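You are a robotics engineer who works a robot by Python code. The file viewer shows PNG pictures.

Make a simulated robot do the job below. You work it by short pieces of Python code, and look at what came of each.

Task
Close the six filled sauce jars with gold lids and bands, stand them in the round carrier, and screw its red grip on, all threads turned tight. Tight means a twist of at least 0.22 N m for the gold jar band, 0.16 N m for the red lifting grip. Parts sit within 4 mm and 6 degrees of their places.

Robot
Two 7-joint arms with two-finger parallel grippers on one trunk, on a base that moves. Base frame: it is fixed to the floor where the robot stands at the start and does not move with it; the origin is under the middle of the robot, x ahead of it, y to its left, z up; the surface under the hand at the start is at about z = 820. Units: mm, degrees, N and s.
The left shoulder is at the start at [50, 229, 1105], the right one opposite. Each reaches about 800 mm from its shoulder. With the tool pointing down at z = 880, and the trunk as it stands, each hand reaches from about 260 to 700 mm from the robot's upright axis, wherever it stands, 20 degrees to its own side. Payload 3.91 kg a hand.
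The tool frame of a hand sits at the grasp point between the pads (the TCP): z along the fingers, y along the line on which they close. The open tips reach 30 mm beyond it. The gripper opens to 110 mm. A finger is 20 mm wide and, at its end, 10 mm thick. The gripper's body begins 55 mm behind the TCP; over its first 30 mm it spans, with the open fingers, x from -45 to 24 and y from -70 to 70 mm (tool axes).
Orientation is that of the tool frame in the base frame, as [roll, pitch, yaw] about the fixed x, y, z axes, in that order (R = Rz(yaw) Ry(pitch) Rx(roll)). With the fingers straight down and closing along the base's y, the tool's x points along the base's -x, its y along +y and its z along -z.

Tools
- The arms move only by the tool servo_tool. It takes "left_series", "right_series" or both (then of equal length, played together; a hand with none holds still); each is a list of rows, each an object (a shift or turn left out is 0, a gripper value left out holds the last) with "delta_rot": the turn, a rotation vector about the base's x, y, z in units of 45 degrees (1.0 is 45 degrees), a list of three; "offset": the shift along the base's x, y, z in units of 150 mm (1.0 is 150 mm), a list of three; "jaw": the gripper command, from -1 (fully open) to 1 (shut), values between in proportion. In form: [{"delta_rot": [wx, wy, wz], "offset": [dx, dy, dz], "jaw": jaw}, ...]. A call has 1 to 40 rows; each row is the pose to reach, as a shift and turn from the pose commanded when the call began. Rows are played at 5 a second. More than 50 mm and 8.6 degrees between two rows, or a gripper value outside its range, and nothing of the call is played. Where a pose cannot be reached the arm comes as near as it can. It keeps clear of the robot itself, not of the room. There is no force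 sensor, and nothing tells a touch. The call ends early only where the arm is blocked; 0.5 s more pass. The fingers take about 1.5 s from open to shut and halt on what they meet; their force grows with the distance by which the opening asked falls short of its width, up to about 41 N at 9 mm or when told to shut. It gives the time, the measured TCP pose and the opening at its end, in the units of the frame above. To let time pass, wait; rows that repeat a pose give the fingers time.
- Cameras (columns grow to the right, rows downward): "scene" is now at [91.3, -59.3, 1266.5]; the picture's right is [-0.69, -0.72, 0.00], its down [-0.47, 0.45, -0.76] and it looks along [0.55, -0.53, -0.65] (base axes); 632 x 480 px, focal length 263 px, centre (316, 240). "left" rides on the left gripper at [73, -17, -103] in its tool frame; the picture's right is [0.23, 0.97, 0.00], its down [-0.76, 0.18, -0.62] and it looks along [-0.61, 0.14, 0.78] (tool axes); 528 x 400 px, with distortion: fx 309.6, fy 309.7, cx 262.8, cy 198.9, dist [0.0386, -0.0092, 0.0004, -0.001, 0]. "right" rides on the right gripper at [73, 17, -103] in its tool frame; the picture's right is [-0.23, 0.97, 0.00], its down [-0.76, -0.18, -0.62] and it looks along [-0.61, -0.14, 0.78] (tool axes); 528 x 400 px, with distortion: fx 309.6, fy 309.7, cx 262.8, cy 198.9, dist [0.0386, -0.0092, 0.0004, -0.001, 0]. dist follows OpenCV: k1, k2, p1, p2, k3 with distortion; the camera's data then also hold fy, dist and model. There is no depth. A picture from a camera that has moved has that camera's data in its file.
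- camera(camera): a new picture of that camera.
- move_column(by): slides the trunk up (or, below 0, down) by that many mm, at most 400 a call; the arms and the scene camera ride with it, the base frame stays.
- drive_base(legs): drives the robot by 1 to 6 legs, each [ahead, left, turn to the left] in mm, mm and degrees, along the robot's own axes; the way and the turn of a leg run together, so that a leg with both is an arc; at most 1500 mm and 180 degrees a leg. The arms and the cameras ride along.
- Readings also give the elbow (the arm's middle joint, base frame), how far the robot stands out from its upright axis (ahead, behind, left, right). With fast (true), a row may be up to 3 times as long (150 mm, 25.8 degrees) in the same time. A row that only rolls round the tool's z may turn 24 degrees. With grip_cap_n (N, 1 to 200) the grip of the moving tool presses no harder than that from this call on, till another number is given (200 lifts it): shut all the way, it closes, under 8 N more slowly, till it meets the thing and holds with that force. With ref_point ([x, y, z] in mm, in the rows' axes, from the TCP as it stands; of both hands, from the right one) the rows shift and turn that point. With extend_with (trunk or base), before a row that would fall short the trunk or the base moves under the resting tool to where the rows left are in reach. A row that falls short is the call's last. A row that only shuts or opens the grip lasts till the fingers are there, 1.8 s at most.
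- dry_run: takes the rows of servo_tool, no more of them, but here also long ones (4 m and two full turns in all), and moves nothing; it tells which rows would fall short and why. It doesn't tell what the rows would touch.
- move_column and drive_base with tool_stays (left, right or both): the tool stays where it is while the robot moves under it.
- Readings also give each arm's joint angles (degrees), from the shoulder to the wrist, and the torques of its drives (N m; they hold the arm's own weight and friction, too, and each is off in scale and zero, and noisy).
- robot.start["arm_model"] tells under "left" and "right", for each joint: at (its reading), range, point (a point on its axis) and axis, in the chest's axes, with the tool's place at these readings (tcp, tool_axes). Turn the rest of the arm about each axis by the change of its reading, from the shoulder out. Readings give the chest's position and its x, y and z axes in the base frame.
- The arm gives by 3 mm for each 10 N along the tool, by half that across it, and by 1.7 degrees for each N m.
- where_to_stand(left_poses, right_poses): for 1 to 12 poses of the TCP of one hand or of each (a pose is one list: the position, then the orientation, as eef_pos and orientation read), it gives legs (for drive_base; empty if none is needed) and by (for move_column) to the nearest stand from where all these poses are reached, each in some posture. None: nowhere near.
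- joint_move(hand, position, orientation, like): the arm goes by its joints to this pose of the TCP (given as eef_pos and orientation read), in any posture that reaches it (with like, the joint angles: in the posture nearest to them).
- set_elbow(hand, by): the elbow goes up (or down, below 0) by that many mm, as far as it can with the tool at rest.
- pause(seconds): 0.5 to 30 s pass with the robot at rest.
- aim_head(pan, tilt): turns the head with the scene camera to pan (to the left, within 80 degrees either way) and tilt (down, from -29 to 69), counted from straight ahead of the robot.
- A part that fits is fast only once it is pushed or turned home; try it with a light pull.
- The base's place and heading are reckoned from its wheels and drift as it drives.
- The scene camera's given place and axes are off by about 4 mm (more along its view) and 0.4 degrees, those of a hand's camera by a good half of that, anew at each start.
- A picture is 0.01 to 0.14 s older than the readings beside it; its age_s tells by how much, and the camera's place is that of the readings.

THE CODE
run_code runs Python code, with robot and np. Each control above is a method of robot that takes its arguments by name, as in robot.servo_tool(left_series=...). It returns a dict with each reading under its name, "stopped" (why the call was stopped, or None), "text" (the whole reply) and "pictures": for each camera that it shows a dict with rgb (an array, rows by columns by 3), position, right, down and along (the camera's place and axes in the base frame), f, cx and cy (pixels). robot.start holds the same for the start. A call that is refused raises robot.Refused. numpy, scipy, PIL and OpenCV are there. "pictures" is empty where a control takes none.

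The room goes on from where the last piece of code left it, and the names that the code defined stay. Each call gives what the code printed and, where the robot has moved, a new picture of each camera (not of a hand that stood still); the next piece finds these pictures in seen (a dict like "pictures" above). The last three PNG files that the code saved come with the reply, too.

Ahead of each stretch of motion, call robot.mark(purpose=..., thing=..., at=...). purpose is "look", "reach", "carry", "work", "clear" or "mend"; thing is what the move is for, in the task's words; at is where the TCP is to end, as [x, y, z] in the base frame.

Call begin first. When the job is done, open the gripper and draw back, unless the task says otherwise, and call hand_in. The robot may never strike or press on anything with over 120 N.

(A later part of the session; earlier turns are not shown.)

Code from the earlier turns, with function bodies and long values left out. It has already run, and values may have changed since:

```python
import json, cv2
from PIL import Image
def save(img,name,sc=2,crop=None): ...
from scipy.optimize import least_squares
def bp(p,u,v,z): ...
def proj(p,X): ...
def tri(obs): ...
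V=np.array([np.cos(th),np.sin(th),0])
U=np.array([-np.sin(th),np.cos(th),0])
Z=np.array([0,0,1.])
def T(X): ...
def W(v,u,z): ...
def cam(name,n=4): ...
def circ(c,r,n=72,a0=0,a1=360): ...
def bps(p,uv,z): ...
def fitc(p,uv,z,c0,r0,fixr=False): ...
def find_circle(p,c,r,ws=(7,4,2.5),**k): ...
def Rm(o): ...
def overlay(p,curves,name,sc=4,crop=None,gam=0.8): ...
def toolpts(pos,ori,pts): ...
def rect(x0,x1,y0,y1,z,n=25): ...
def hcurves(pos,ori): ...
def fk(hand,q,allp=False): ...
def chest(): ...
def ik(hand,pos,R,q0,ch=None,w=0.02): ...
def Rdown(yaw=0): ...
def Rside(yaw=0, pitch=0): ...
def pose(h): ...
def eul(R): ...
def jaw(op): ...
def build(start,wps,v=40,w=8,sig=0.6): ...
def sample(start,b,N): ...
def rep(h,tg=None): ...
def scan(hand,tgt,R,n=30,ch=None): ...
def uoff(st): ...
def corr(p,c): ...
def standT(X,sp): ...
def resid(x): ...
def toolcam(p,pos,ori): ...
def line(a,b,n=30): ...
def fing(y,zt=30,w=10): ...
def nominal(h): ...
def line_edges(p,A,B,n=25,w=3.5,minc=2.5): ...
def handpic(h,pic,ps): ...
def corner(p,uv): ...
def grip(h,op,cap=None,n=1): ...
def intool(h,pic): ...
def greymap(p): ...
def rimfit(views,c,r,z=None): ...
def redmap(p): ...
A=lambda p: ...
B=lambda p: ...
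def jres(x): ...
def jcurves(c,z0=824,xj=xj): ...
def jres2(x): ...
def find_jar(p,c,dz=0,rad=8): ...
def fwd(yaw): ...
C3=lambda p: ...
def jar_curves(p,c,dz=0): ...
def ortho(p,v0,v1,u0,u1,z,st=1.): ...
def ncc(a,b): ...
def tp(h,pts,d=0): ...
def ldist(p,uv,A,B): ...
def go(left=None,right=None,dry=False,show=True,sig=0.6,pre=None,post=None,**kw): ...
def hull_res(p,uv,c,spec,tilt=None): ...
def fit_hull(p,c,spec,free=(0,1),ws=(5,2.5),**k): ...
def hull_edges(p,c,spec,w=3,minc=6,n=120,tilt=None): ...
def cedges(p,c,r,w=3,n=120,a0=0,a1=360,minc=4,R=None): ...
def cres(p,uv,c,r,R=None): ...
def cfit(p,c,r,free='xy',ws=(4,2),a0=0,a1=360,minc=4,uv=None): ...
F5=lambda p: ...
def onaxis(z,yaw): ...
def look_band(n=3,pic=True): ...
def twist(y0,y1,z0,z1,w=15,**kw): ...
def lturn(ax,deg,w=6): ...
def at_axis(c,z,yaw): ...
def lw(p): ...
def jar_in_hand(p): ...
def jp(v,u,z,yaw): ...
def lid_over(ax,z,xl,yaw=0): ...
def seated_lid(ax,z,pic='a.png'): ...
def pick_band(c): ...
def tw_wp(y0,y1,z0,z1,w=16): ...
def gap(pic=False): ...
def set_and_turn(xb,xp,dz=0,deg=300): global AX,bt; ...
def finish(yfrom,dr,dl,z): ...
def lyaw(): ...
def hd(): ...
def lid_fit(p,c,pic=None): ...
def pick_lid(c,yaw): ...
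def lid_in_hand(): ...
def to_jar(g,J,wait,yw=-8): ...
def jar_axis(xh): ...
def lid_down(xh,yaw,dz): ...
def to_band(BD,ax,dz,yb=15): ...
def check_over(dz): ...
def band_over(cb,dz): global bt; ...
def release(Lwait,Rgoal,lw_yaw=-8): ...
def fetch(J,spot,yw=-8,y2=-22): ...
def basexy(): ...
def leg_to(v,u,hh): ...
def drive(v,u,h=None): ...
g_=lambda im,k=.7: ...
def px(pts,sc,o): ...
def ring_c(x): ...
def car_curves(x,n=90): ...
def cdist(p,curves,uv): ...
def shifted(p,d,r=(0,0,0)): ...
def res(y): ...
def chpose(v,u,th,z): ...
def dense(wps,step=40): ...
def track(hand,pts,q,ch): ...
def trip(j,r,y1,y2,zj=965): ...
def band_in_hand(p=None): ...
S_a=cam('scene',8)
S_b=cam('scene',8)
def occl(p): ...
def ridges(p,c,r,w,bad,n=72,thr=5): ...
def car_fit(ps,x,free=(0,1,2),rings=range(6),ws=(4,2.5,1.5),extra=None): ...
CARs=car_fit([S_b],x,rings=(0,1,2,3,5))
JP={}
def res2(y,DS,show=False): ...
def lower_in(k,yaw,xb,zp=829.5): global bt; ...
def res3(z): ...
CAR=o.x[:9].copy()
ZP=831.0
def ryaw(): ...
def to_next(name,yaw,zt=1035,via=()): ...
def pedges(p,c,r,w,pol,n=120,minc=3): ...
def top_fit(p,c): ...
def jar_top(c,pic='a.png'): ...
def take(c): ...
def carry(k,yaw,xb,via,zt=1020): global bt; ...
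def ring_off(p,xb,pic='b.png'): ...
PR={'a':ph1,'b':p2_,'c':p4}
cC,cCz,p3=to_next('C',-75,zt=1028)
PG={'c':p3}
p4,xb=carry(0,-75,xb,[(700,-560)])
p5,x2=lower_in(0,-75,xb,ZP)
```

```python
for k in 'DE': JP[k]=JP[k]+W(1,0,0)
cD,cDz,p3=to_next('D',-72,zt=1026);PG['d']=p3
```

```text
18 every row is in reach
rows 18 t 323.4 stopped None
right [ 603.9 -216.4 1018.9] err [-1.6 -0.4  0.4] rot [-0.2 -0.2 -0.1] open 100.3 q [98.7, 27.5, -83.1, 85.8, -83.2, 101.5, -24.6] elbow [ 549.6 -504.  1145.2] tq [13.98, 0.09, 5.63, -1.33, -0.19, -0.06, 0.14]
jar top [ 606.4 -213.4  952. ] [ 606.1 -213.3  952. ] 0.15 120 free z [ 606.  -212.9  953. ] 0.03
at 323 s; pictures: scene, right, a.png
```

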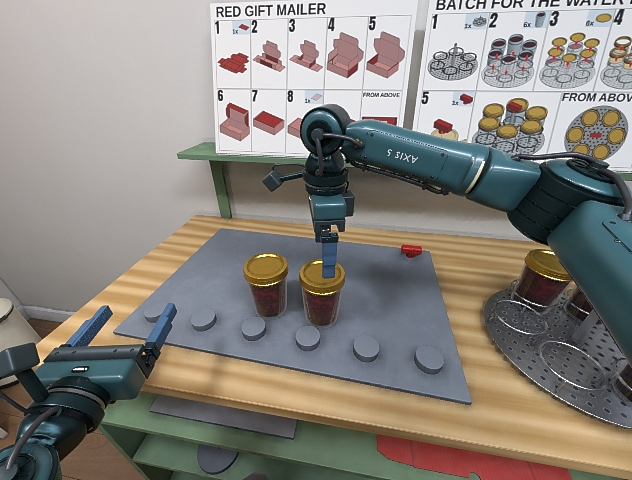

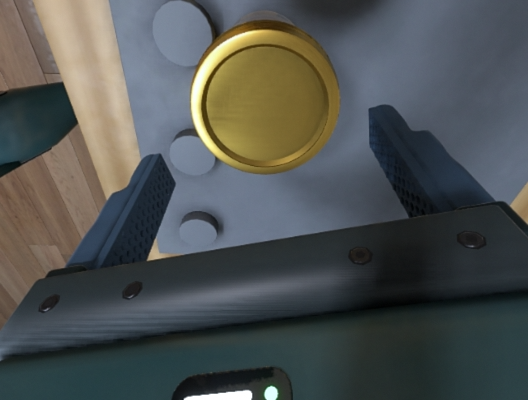

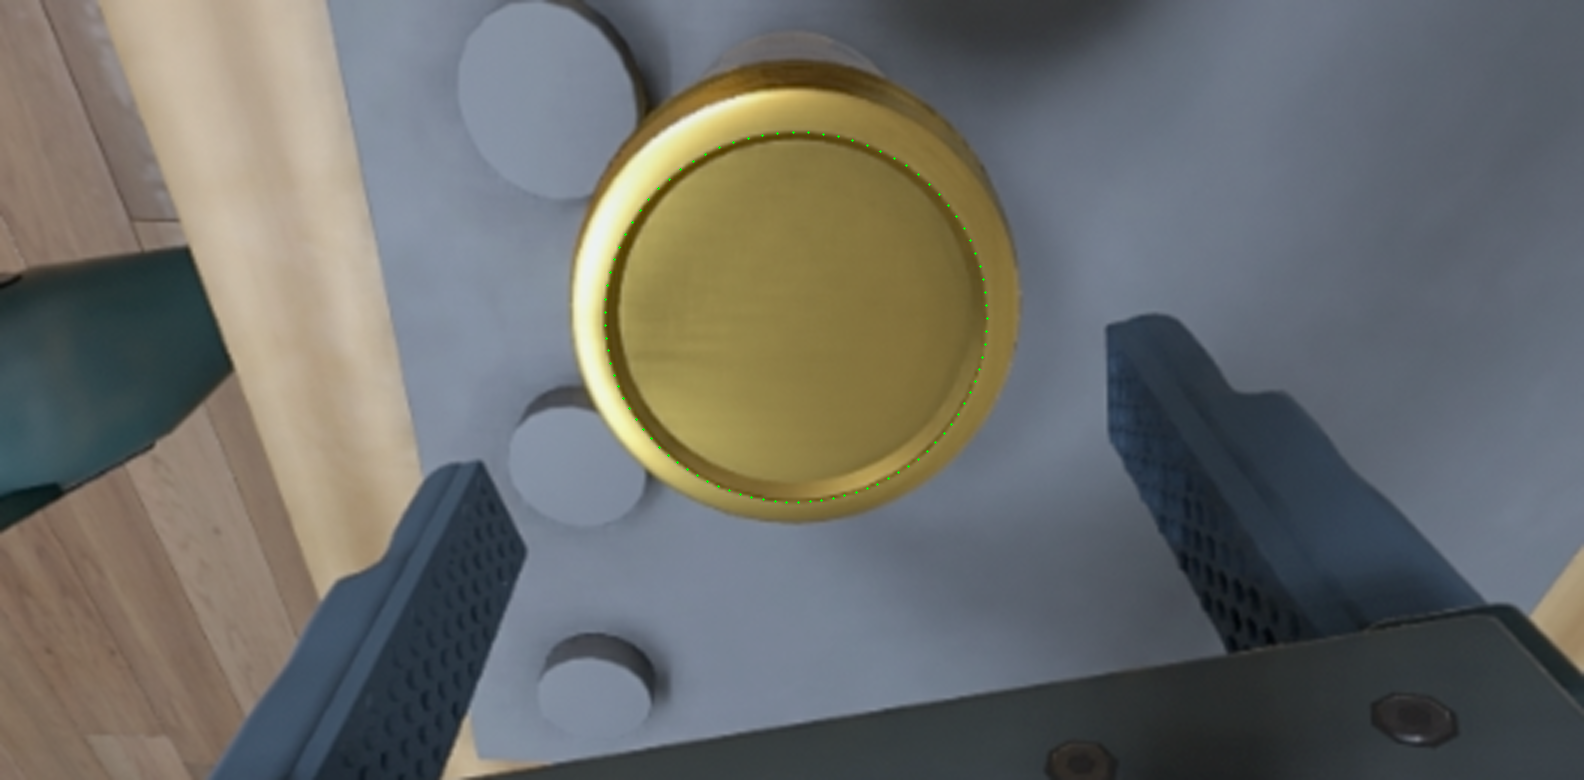

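```python
xb=take(cDz)
p4,xb=carry(2,-72,xb,[(570,-540)]);PR['g']=p4
```

```text
rows 6 t 325.7 stopped None
right [ 604.1 -212.7  966.6] err [-1.9  0.2 -0.4] rot [-0.2 -0.2 -0. ] open 88.1 q [94.7, 28.2, -86.6, 87.8, -86.3, 95.8, -24.2] elbow [ 550.4 -508.6 1127.1] tq [14.59, 0.12, 5.91, -0.83, -0.27, -0.1, 0.24]
band in hand [ 0.75  0.06 15.45 36.13  0.24 -0.02] 0.06 117
18 every row is in reach
rows 18 t 329.6 stopped None
right [ 556.6 -647.4 1019.2] err [-2.1 -0.4 -0.8] rot [-0.1 -0.1 -0. ] open 88.1 q [101.5, 102.1, -78.7, 115.0, -82.5, 111.3, -69.9] elbow [ 326.3 -803.1 1095.7] tq [4.5, -3.18, 7.35, -1.1, -0.12, 0.07, 0.19]
band in hand [ 0.77  0.09 15.95 36.13 -0.47  0.89] 0.08 116
at 330 s; pictures: scene, right, left, a.png
```

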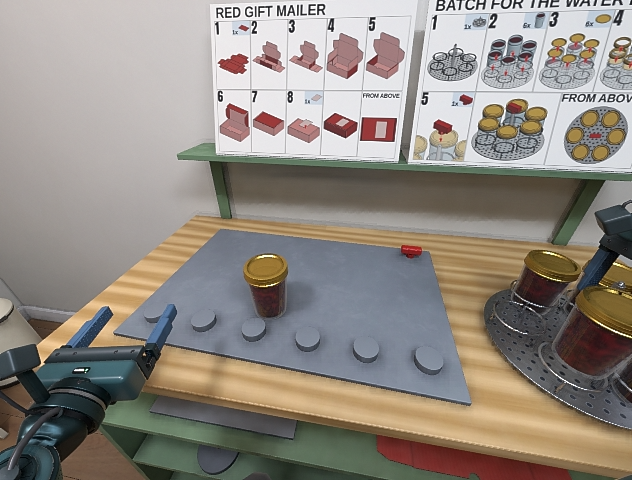

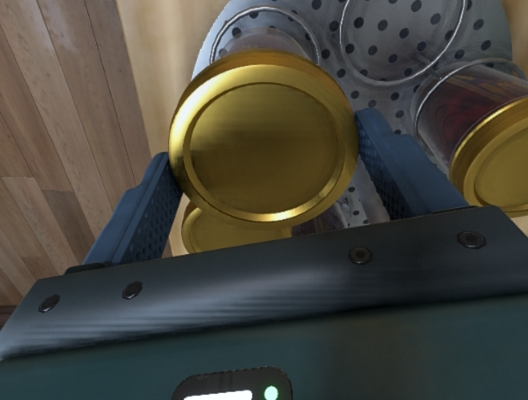

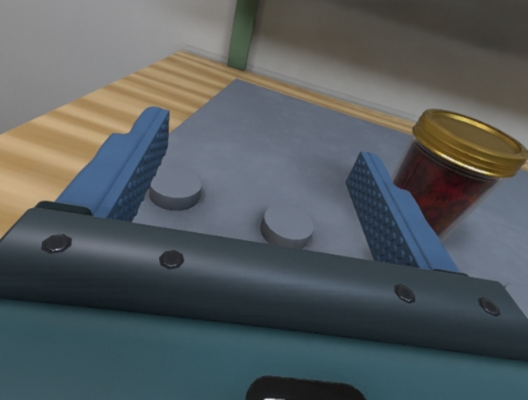

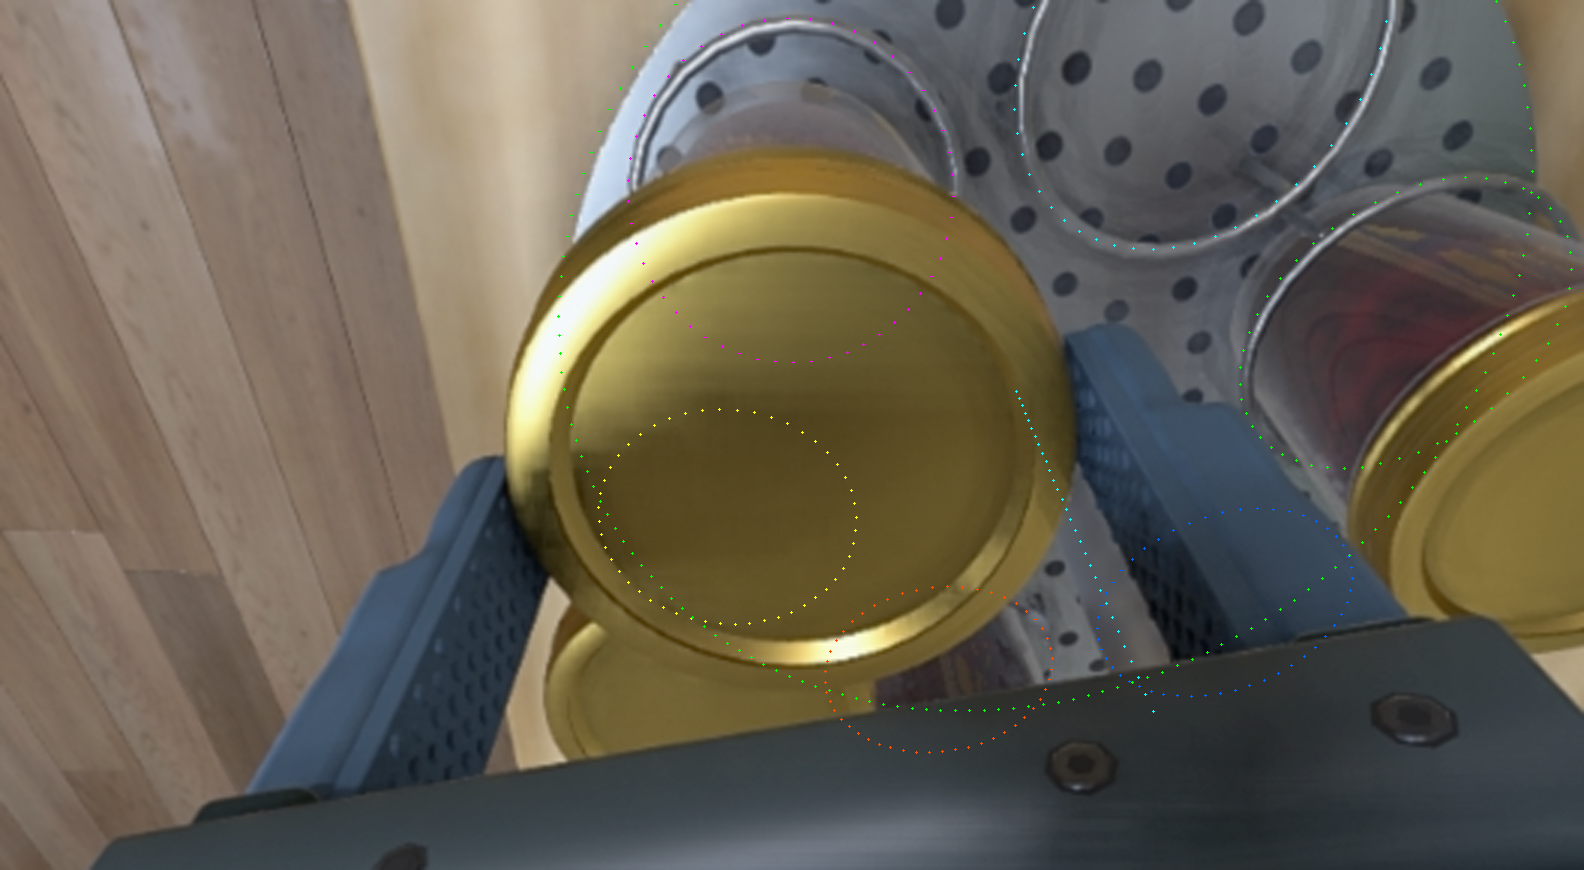

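```python
xb[:3]=[0.75+1.3,0.06-.7,15.2]
p5,x2=lower_in(2,-72,xb,ZP);ring_off(p5,x2);PR['h']=p5
```

```text
rows 8 t 331.5 stopped None
right [ 558.4 -648.2  968.9] err [-1.4 -0.1  1.4] rot [-0.2 -0.3 -0. ] open 88.1 q [96.6, 105.0, -84.2, 117.3, -86.2, 101.4, -71.4] elbow [ 311.  -809.  1098.1] tq [2.84, -1.04, 5.54, -0.49, -0.24, -0.2, 0.2]
band in hand [ 0.74  0.05 16.07 36.13 -0.23  0.85] 0.1 116
at 332 s; pictures: scene, right, left, b.png
```

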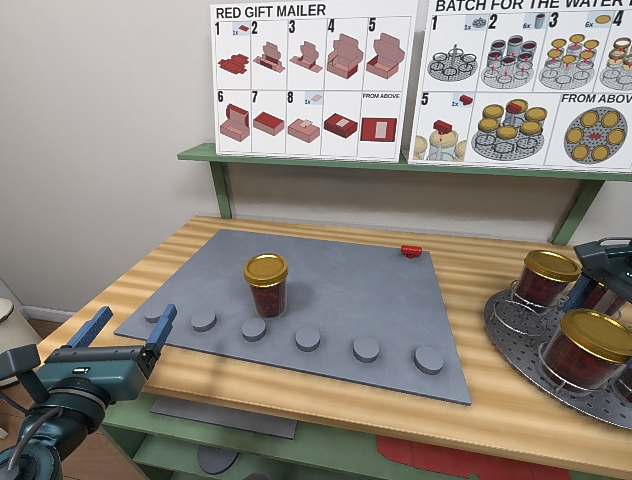

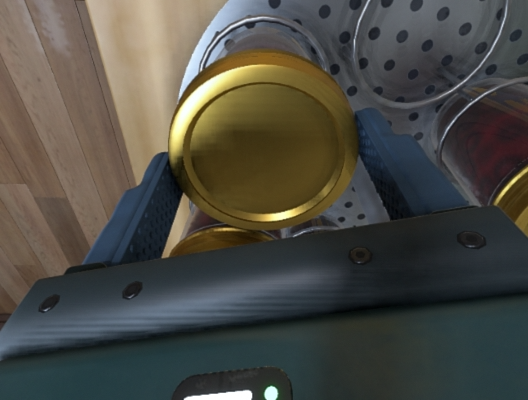

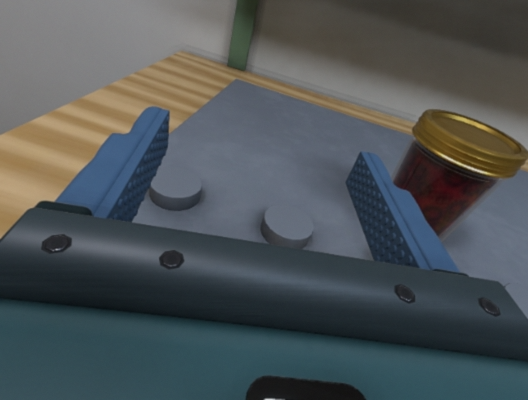

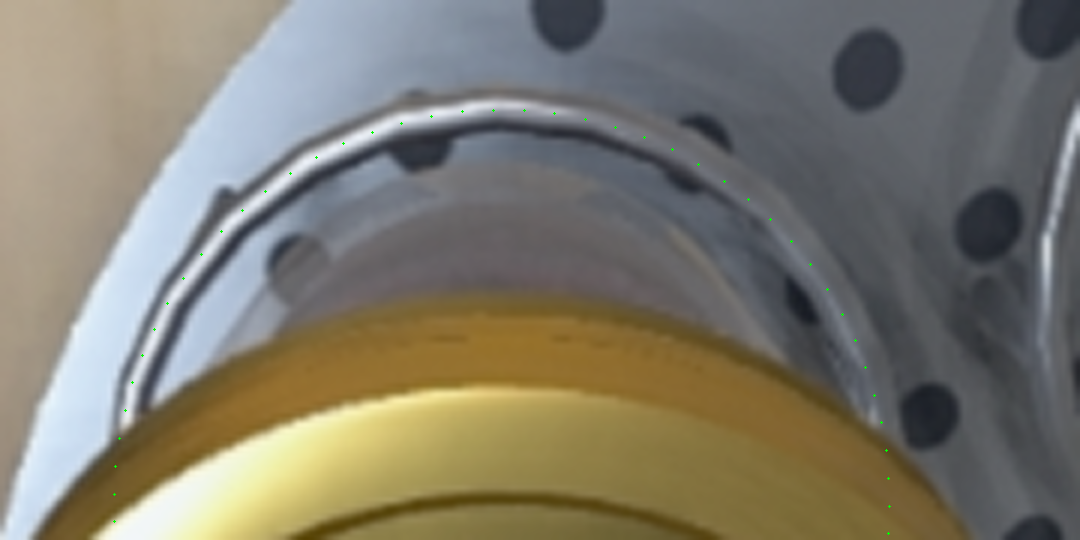

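```python
JP['E']=W(605.5,-96,952.5)
cE,cEz,p3=to_next('E',-38,zt=1026);PG['e']=p3
```

```text
20 every row is in reach
rows 20 t 336.4 stopped None
right [ 604.6  -96.1 1018.6] err [-0.9 -0.1 -0.4] rot [-0.2 -0.1 -0. ] open 100.0 q [98.9, 3.7, -83.7, 56.7, -86.4, 100.6, -64.1] elbow [ 521.9 -380.5 1153.4] tq [15.38, 1.05, 4.62, -0.54, -0.17, -0.06, 0.24]
jar top [604.4 -97.9 952.5] [604.2 -97.6 952.5] 0.04 120 free z [604.1 -97.4 952.8] 0.05
at 336 s; pictures: scene, right, a.png
```

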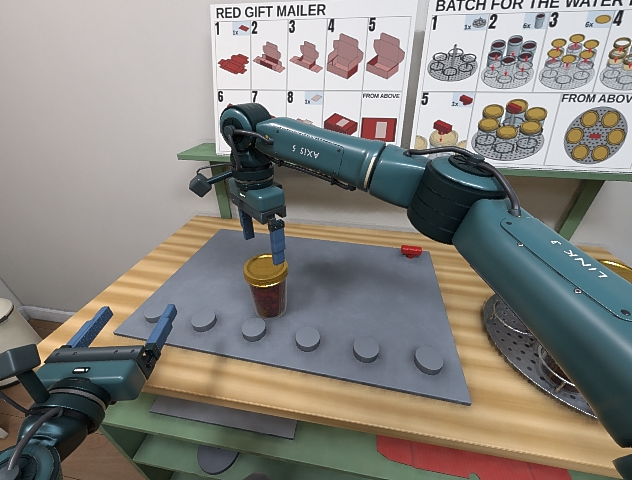

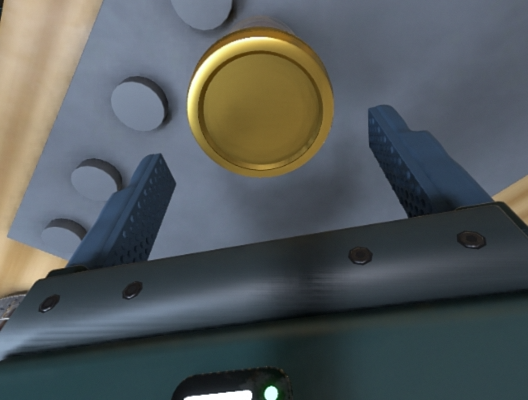

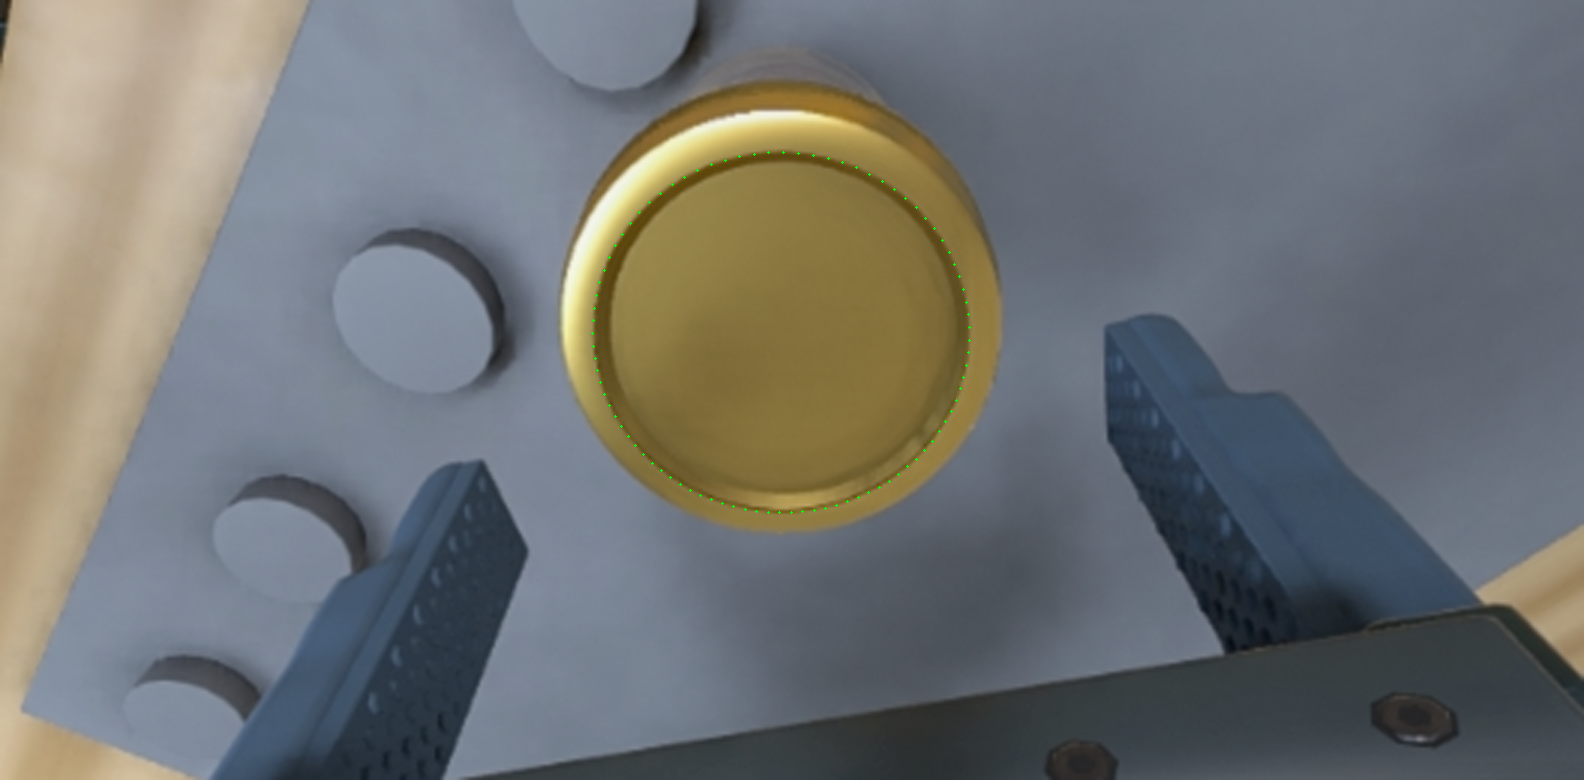

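```python
xb=take(cEz)
p4,xb=carry(1,-10,xb,[(660,-490)]);PR['i']=p4
```

```text
rows 6 t 339.0 stopped None
right [603.9 -97.1 966.3] err [-0.1  0.3 -0.5] rot [-0.1 -0.  -0. ] open 88.2 q [94.0, 5.4, -85.9, 60.9, -88.8, 95.9, -62.3] elbow [ 528.4 -385.8 1126.5] tq [15.76, 0.14, 4.7, -0.33, -0.16, -0.06, 0.25]
band in hand [-0.47 -0.01 15.04 36.13 -0.14  0.01] 0.06 120
20 every row is in reach
rows 20 t 343.3 stopped None
right [ 651.4 -605.3 1019.2] err [-2.4  0.1 -0.8] rot [ 0.2 -0.4 -0.1] open 88.2 q [94.0, 83.8, -75.3, 96.6, -87.2, 108.2, -132.5] elbow [ 414.7 -761.7 1112.6] tq [9.31, -1.41, 7.69, -0.67, -0.13, 0.1, 0.2]
band in hand [-0.81  0.01 15.73 36.13 -0.23 -0.62] 0.08 118
at 343 s; pictures: scene, right, left, a.png
```

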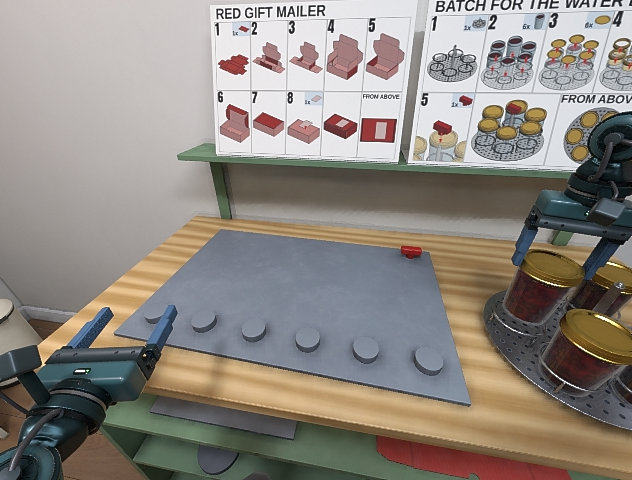

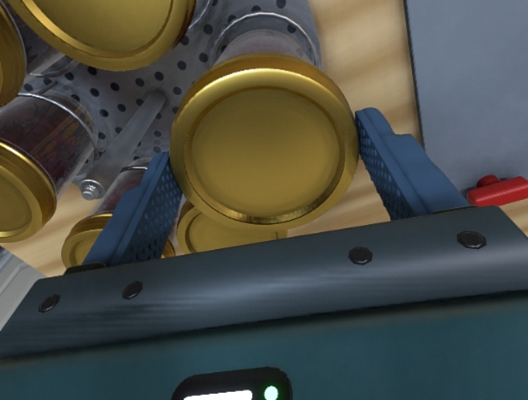

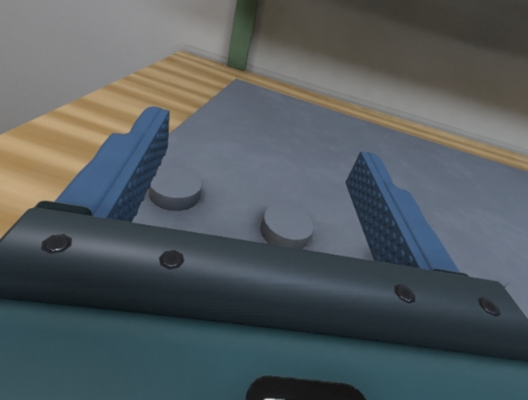

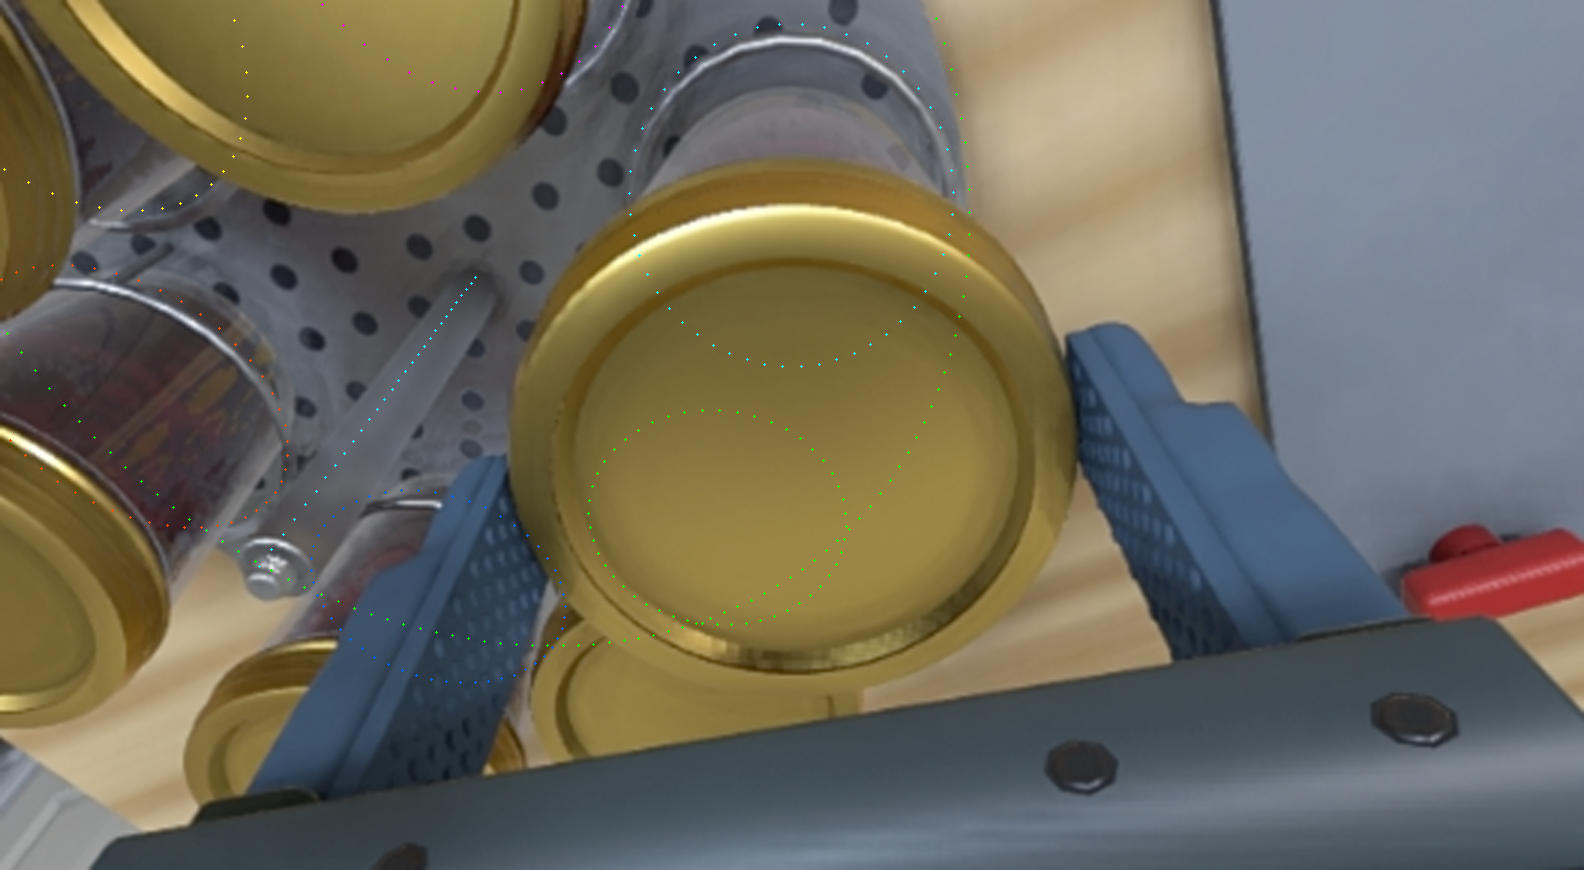

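```python
uv1=px([(660,110),(690,75),(740,48),(790,39),(840,48),(890,78),(925,125),(945,175)],3,(0,0))
uv4=px([(60,283),(130,297),(200,330),(260,390),(380,507),(430,505),(100,222),(150,226),(575,80),(615,35)],3,(0,0))
def f(y,all_=True):
    x=CAR.copy();x[:2]=y;cv=car_curves(x,72)
    r=[cdist(p4,cv[1:2],uv1)]
    if all_: r+=[cdist(p4,cv[:6],uv4),(proj(p4,cv[7][-1:])-px([(263,586)],3,(0,0))).ravel()]
    return np.concatenate(r)
for a in (False,True):
    o=least_squares(f,CAR[:2],args=(a,),loss='soft_l1',f_scale=.6);print(o.x,o.x-CAR[:2],o.fun.round(1))
X=CAR.copy();X[:2]=o.x
overlay(p4,car_curves(X,50),'a.png',4,(0,0,360,220))
sc=cam('scene',6);overlay(sc,car_curves(CARs,50),'b.png',6,(470,260,632,440))
print(p4['given'],[(k,PR[k]['given']) for k in PR])
```

```text
[ 644.55 -710.79] [ 2.75 -1.99] [-0.6 -0.  -0.1  0.4  0.3  0.1 -0.8 -0.2]
[ 645.07 -711.15] [ 3.27 -2.35] [-0.2  0.7  0.8  1.4  1.4  1.  -0.1  0.2 -1.4 -2.1 -1.2 -1.3 -1.2 -1.1
 -0.   0.2 -0.3  0.  -0.5 -1.2]
(array([-0.8, -0.4, -2.2]), array([ 0.02, -0.15,  0.1 ])) [('a', (array([-2.2, -0.1, -1.9]), array([-0.03,  0.19, -0.02]))), ('b', (array([-1.3, -0. ,  1. ]), array([-0.09,  0.07,  0.06]))), ('c', (array([ 0.1, -1.1, -0.8]), array([-0.18,  0.03,  0.03]))), ('d', (array([-1.6, -0.7, -0.4]), array([-0.31,  0.11,  0.01]))), ('e', (array([-1.3, -2.8,  0.4]), array([-0.24, -0.17,  0.2 ]))), ('f', (array([-3. , -0.3, -0.5]), array([-0.3 , -0.25,  0.27]))), ('g', (array([-1.4,  1. , -2. ]), array([-0.13, -0.01,  0.04]))), ('h', (array([-1.7, -1. ,  1.2]), array([-0.23, -0.07,  0.11]))), ('i', (array([-0.8, -0.4, -2.2]), array([ 0.02, -0.15,  0.1 ])))]
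at 343 s; pictures: a.png, b.png
```

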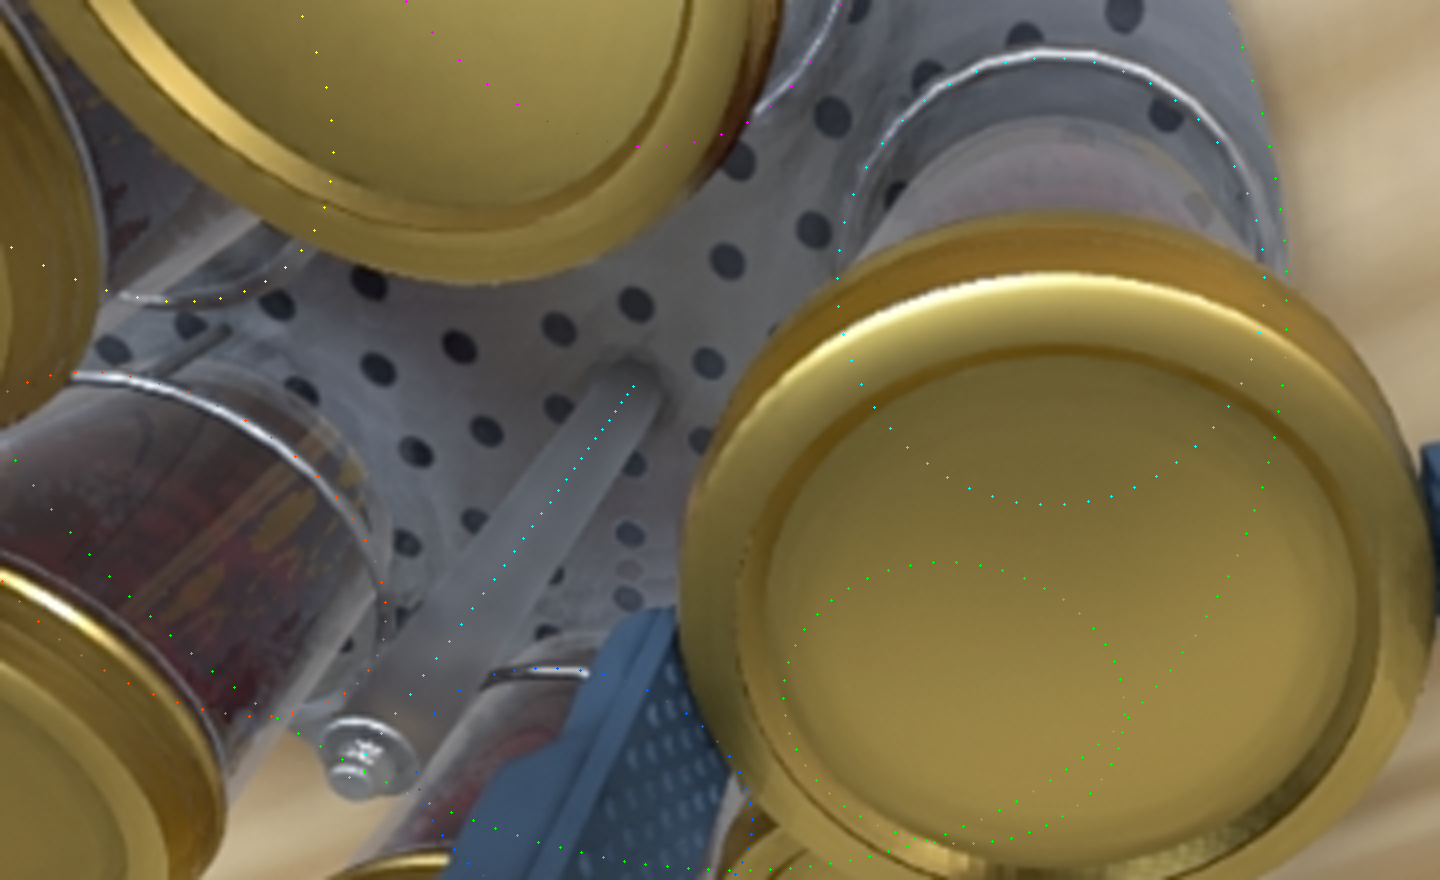

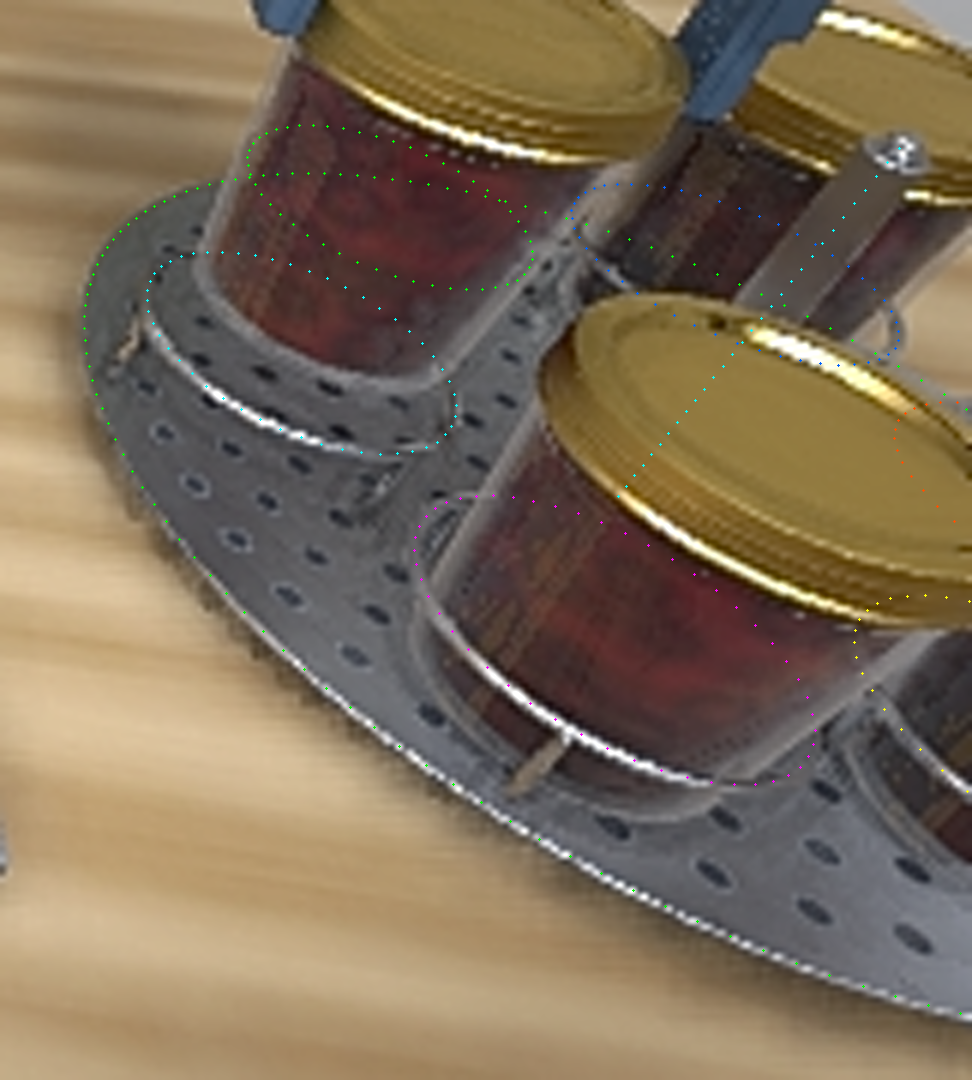

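```python
CAR_keep=CAR.copy();CAR[:2]+=[2.9,-2.3]
xb[:3]=[-0.55,0,15.0]
p5,x2=lower_in(1,-10,xb,ZP);ring_off(p5,x2);PR['j']=p5;CAR_last=CAR.copy();CAR=CAR_keep
```

```text
rows 8 t 345.3 stopped None
right [ 655.1 -607.   968.2] err [-1.6  0.7  0.9] rot [ 0.1 -0.2  0.2] open 88.2 q [88.2, 85.8, -78.2, 98.5, -88.7, 99.7, -133.5] elbow [ 403.3 -766.8 1109. ] tq [7.7, 0.35, 7.0, -1.03, -0.12, -0.25, 0.16]
band in hand [-0.57  0.02 15.15 36.13  0.26 -0.06] 0.07 114
at 345 s; pictures: scene, right, left, b.png
```

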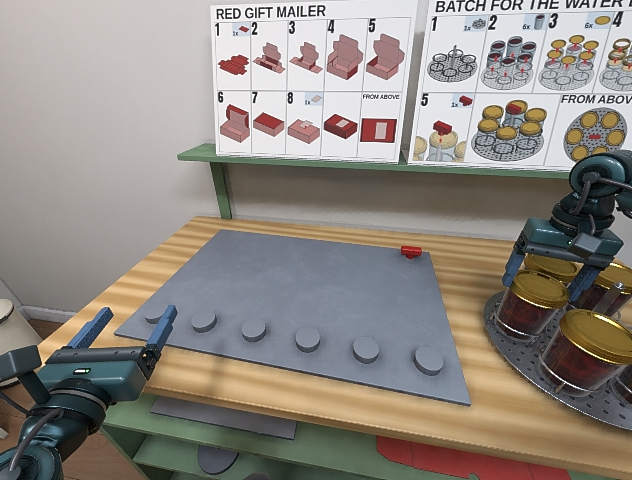

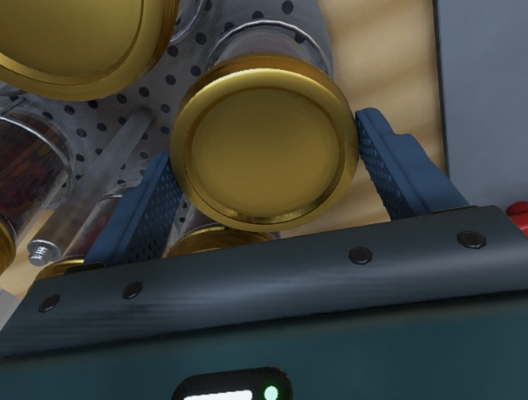

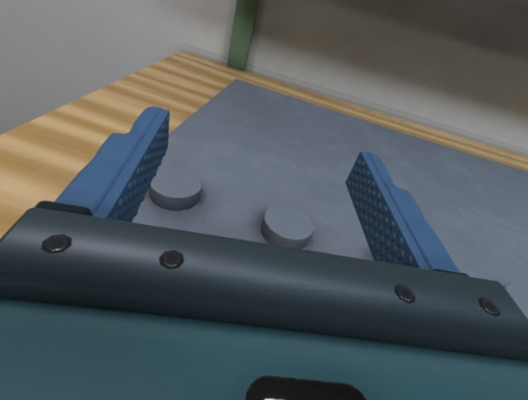

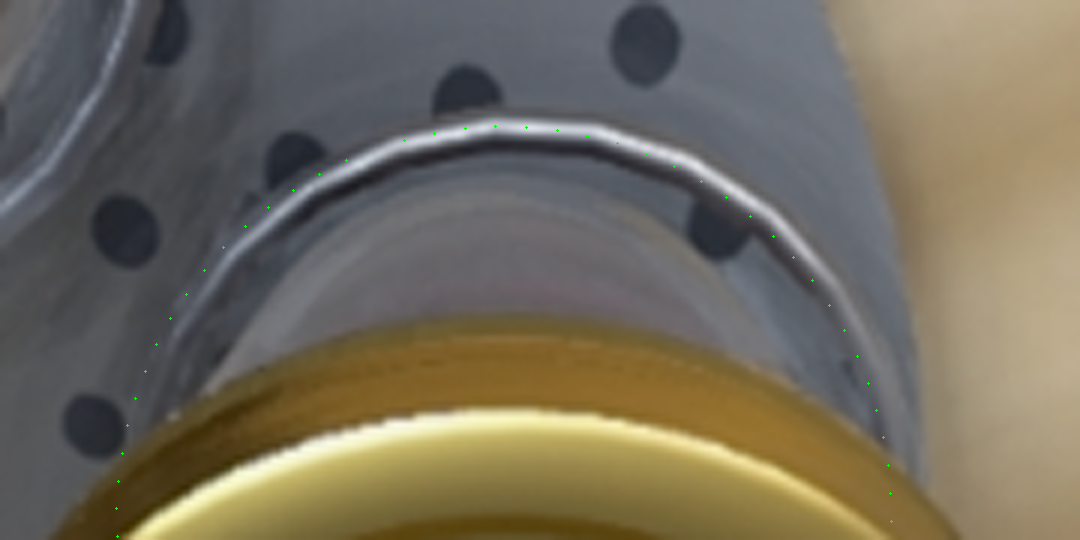

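```python
sc=cam('scene',10)
im1=cv2.resize(np.ascontiguousarray(g_(sc['rgb'])[235:270,390:435]),None,fx=14,fy=14,interpolation=cv2.INTER_CUBIC)
im2=cv2.resize(np.ascontiguousarray(g_(PR['i']['rgb'])[165:214,455:528]),None,fx=10,fy=10,interpolation=cv2.INTER_CUBIC)
im3=cv2.resize(np.ascontiguousarray(g_(PG['c']['rgb'])[135:205,490:528]),None,fx=7,fy=7,interpolation=cv2.INTER_CUBIC)
Image.fromarray(np.hstack([im1,im2,im3])).save('a.png')
save(cam('scene',10)['rgb'],'b.png',6,(405,85,632,170))
save(g_(S_b['rgb']),'c.png',3,(160,130,632,270))
```

```text
at 345 s; pictures: a.png, b.png, c.png
```

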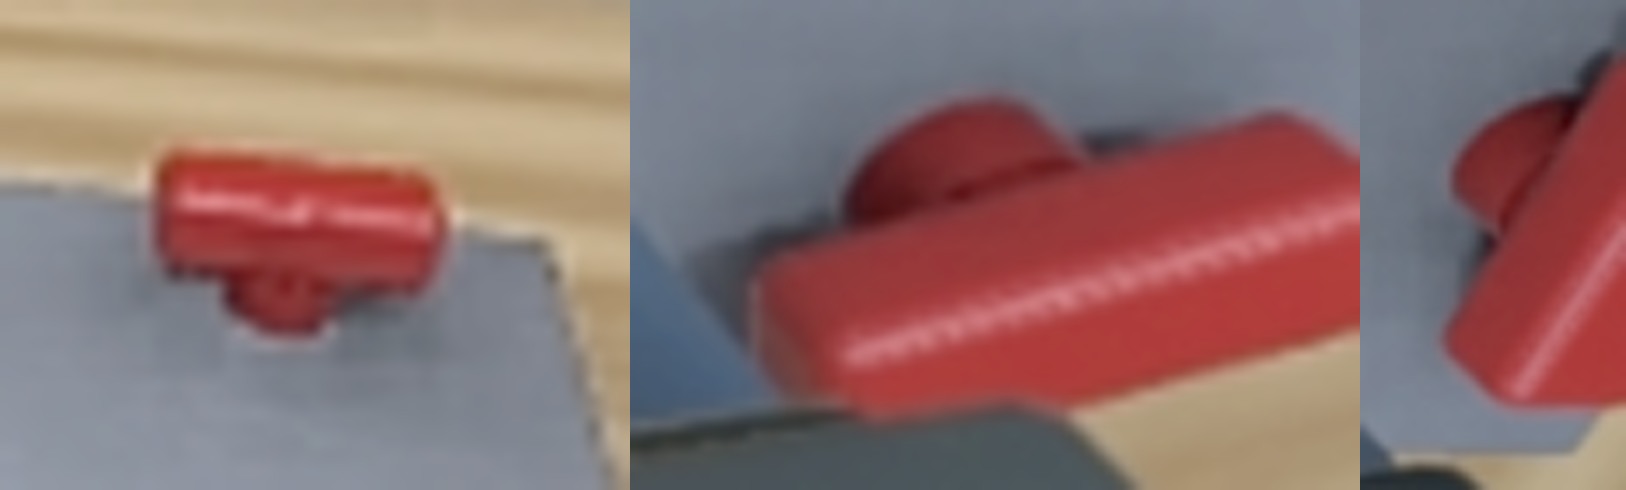

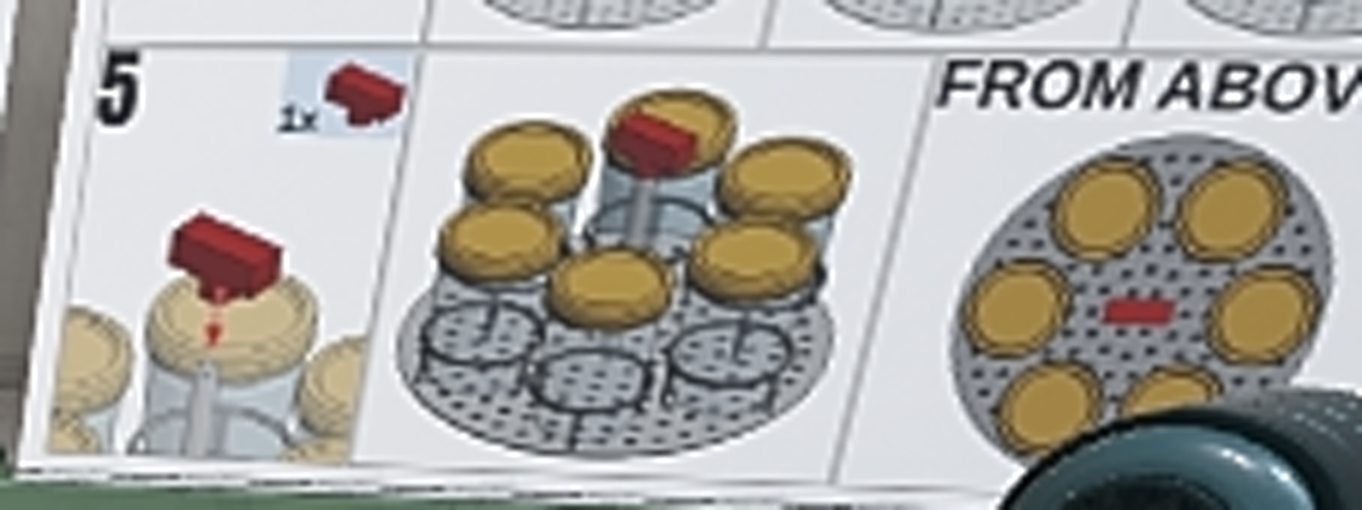

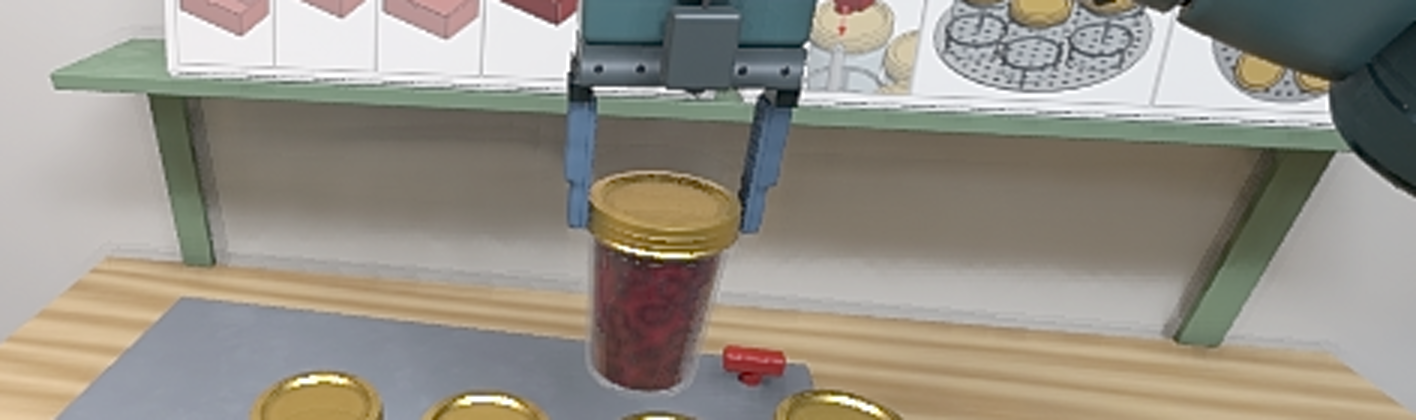

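```python
save(g_(S_a['rgb']),'a.png',3,(170,120,600,250))
Sa=shifted(S_a,W(1,-11,0))
print('shelf corner',T(tri([(Sa,188.3,167),(S_b,177.5,155.2)])[0]),tri([(Sa,188.3,167),(S_b,177.5,155.2)])[1])
print('post foot L',T(bp(S_b,226,218.3,819.5)),'R',T(bp(S_b,560,245,819.5)))
for z in(1040,1060,1080): print(z,T(bp(S_b,177.5,155.2,z)),T(bp(S_b,400,167.5,z)),T(bp(S_b,600,175,z)),T(bp(Sa,188.3,167,z)),T(bp(Sa,569,141,z)))
# grip silhouette model
def redmask(p):
    r=p['rgb'].astype(float);return (r[...,0]-(r[...,1]+r[...,2])/2)/(r.sum(2)/3+10)
def grip_pts(x):  # x: v,u,zbottom,angle,L,Wd,H,hb,rb
    a=np.radians(x[3]);e1=V*np.cos(a)+U*np.sin(a);e2=np.cross(Z,e1);c=W(x[0],x[1],x[2]);rr=2.5;P=[]
    for s1 in(-1,1):
        for s2 in(-1,1):
            for s3 in(-1,1):
                cc=c+Z*(x[7]+x[6]/2)+s1*e1*(x[4]/2-rr)+s2*e2*(x[5]/2-rr)+s3*Z*(x[6]/2-rr)
                for d in((1,0,0),(0,1,0),(0,0,1),(.707,.707,0),(.707,0,.707),(0,.707,.707),(.577,.577,.577)): P.append(cc+rr*(s1*d[0]*e1+s2*d[1]*e2+s3*d[2]*Z))
    return np.array(P),np.vstack([circ(c,x[8],36),circ(c+Z*x[7],x[8],36)])
from scipy.spatial import ConvexHull
def sd_hull(q,uv):
    h=q[ConvexHull(q).vertices];d=np.roll(h,-1,0)-h;n=np.stack([d[:,1],-d[:,0]],1);n/=np.linalg.norm(n,axis=1)[:,None]
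    return ((uv[:,None]-h)*n).sum(2).max(1)
def sil(p,box,keep=None,lev=.5):
    m=redmask(p);x0,y0,x1,y1=box;sub=m[y0:y1,x0:x1];up=cv2.resize(sub,None,fx=4,fy=4,interpolation=cv2.INTER_CUBIC)
    cs,_=cv2.findContours((up>lev).astype(np.uint8),cv2.RETR_EXTERNAL,cv2.CHAIN_APPROX_NONE);c=max(cs,key=len)[:,0].astype(float)
    uv=(c[::3]+.5)/4-.5+[x0,y0];ok=(uv[:,0]>x0+1)&(uv[:,0]<x1-2)&(uv[:,1]>y0+1)&(uv[:,1]<y1-2)
    if keep: ok&=keep(uv)
    return uv[ok]
OB=[(shifted(PR['i'],W(-3,2.2,0)),sil(PR['i'],(460,168,528,212),lambda q:(q[:,1]<204)&(q[:,0]>470))),(PG['c'],sil(PG['c'],(495,135,528,200))),(sc,sil(sc,(395,240,430,263)))]
def rg(y):
    x=np.r_[y[:2],829.5,y[2:8]];A,B=grip_pts(x);out=[]
    for j,(p,uv) in enumerate(OB):
        if j==2: p=shifted(p,y[8:11])
        out.append(np.minimum(sd_hull(proj(p,A),uv),sd_hull(proj(p,B),uv))*(.5 if j==2 else 1))
    return np.concatenate(out+[y[8:11]/5])
o=least_squares(rg,[888,-422,90,64,22,22,12,12,0,0,0],loss='soft_l1',f_scale=.4,diff_step=None,x_scale=1);print(o.x,np.median(np.abs(o.fun)))
GX=np.r_[o.x[:2],829.5,o.x[2:8]]
overlay(OB[0][0],list(grip_pts(GX)),'b.png',10,(455,165,528,214))
```

```text
shelf corner [ 870.2  246.4 1089.8] [0.7753760278931564, 0.656376615370626]
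post foot L [1014.   229.6  819.5] R [1062.5 -898.7  819.5]
1040 [1035.5  381.7 1040. ] [1044.8 -370.5 1040. ] [1086. -913. 1040.] [1057.1  295.5 1040. ] [ 1135.6 -1212.   1040. ]
1060 [ 966.6  325.5 1060. ] [ 975.2 -363.3 1060. ] [1012.9 -860.  1060. ] [ 984.8  276.5 1060. ] [ 1056.7 -1103.8  1060. ]
1080 [ 897.7  269.2 1080. ] [ 905.5 -356.1 1080. ] [ 939.7 -807.  1080. ] [ 912.5  257.5 1080. ] [ 977.7 -995.6 1080. ]
[ 875.45 -419.87   90.99   52.31   19.43   18.52   12.79    9.94   -0.37
    0.16   -7.87] 0.1830547789354977
at 345 s; pictures: a.png, b.png
```

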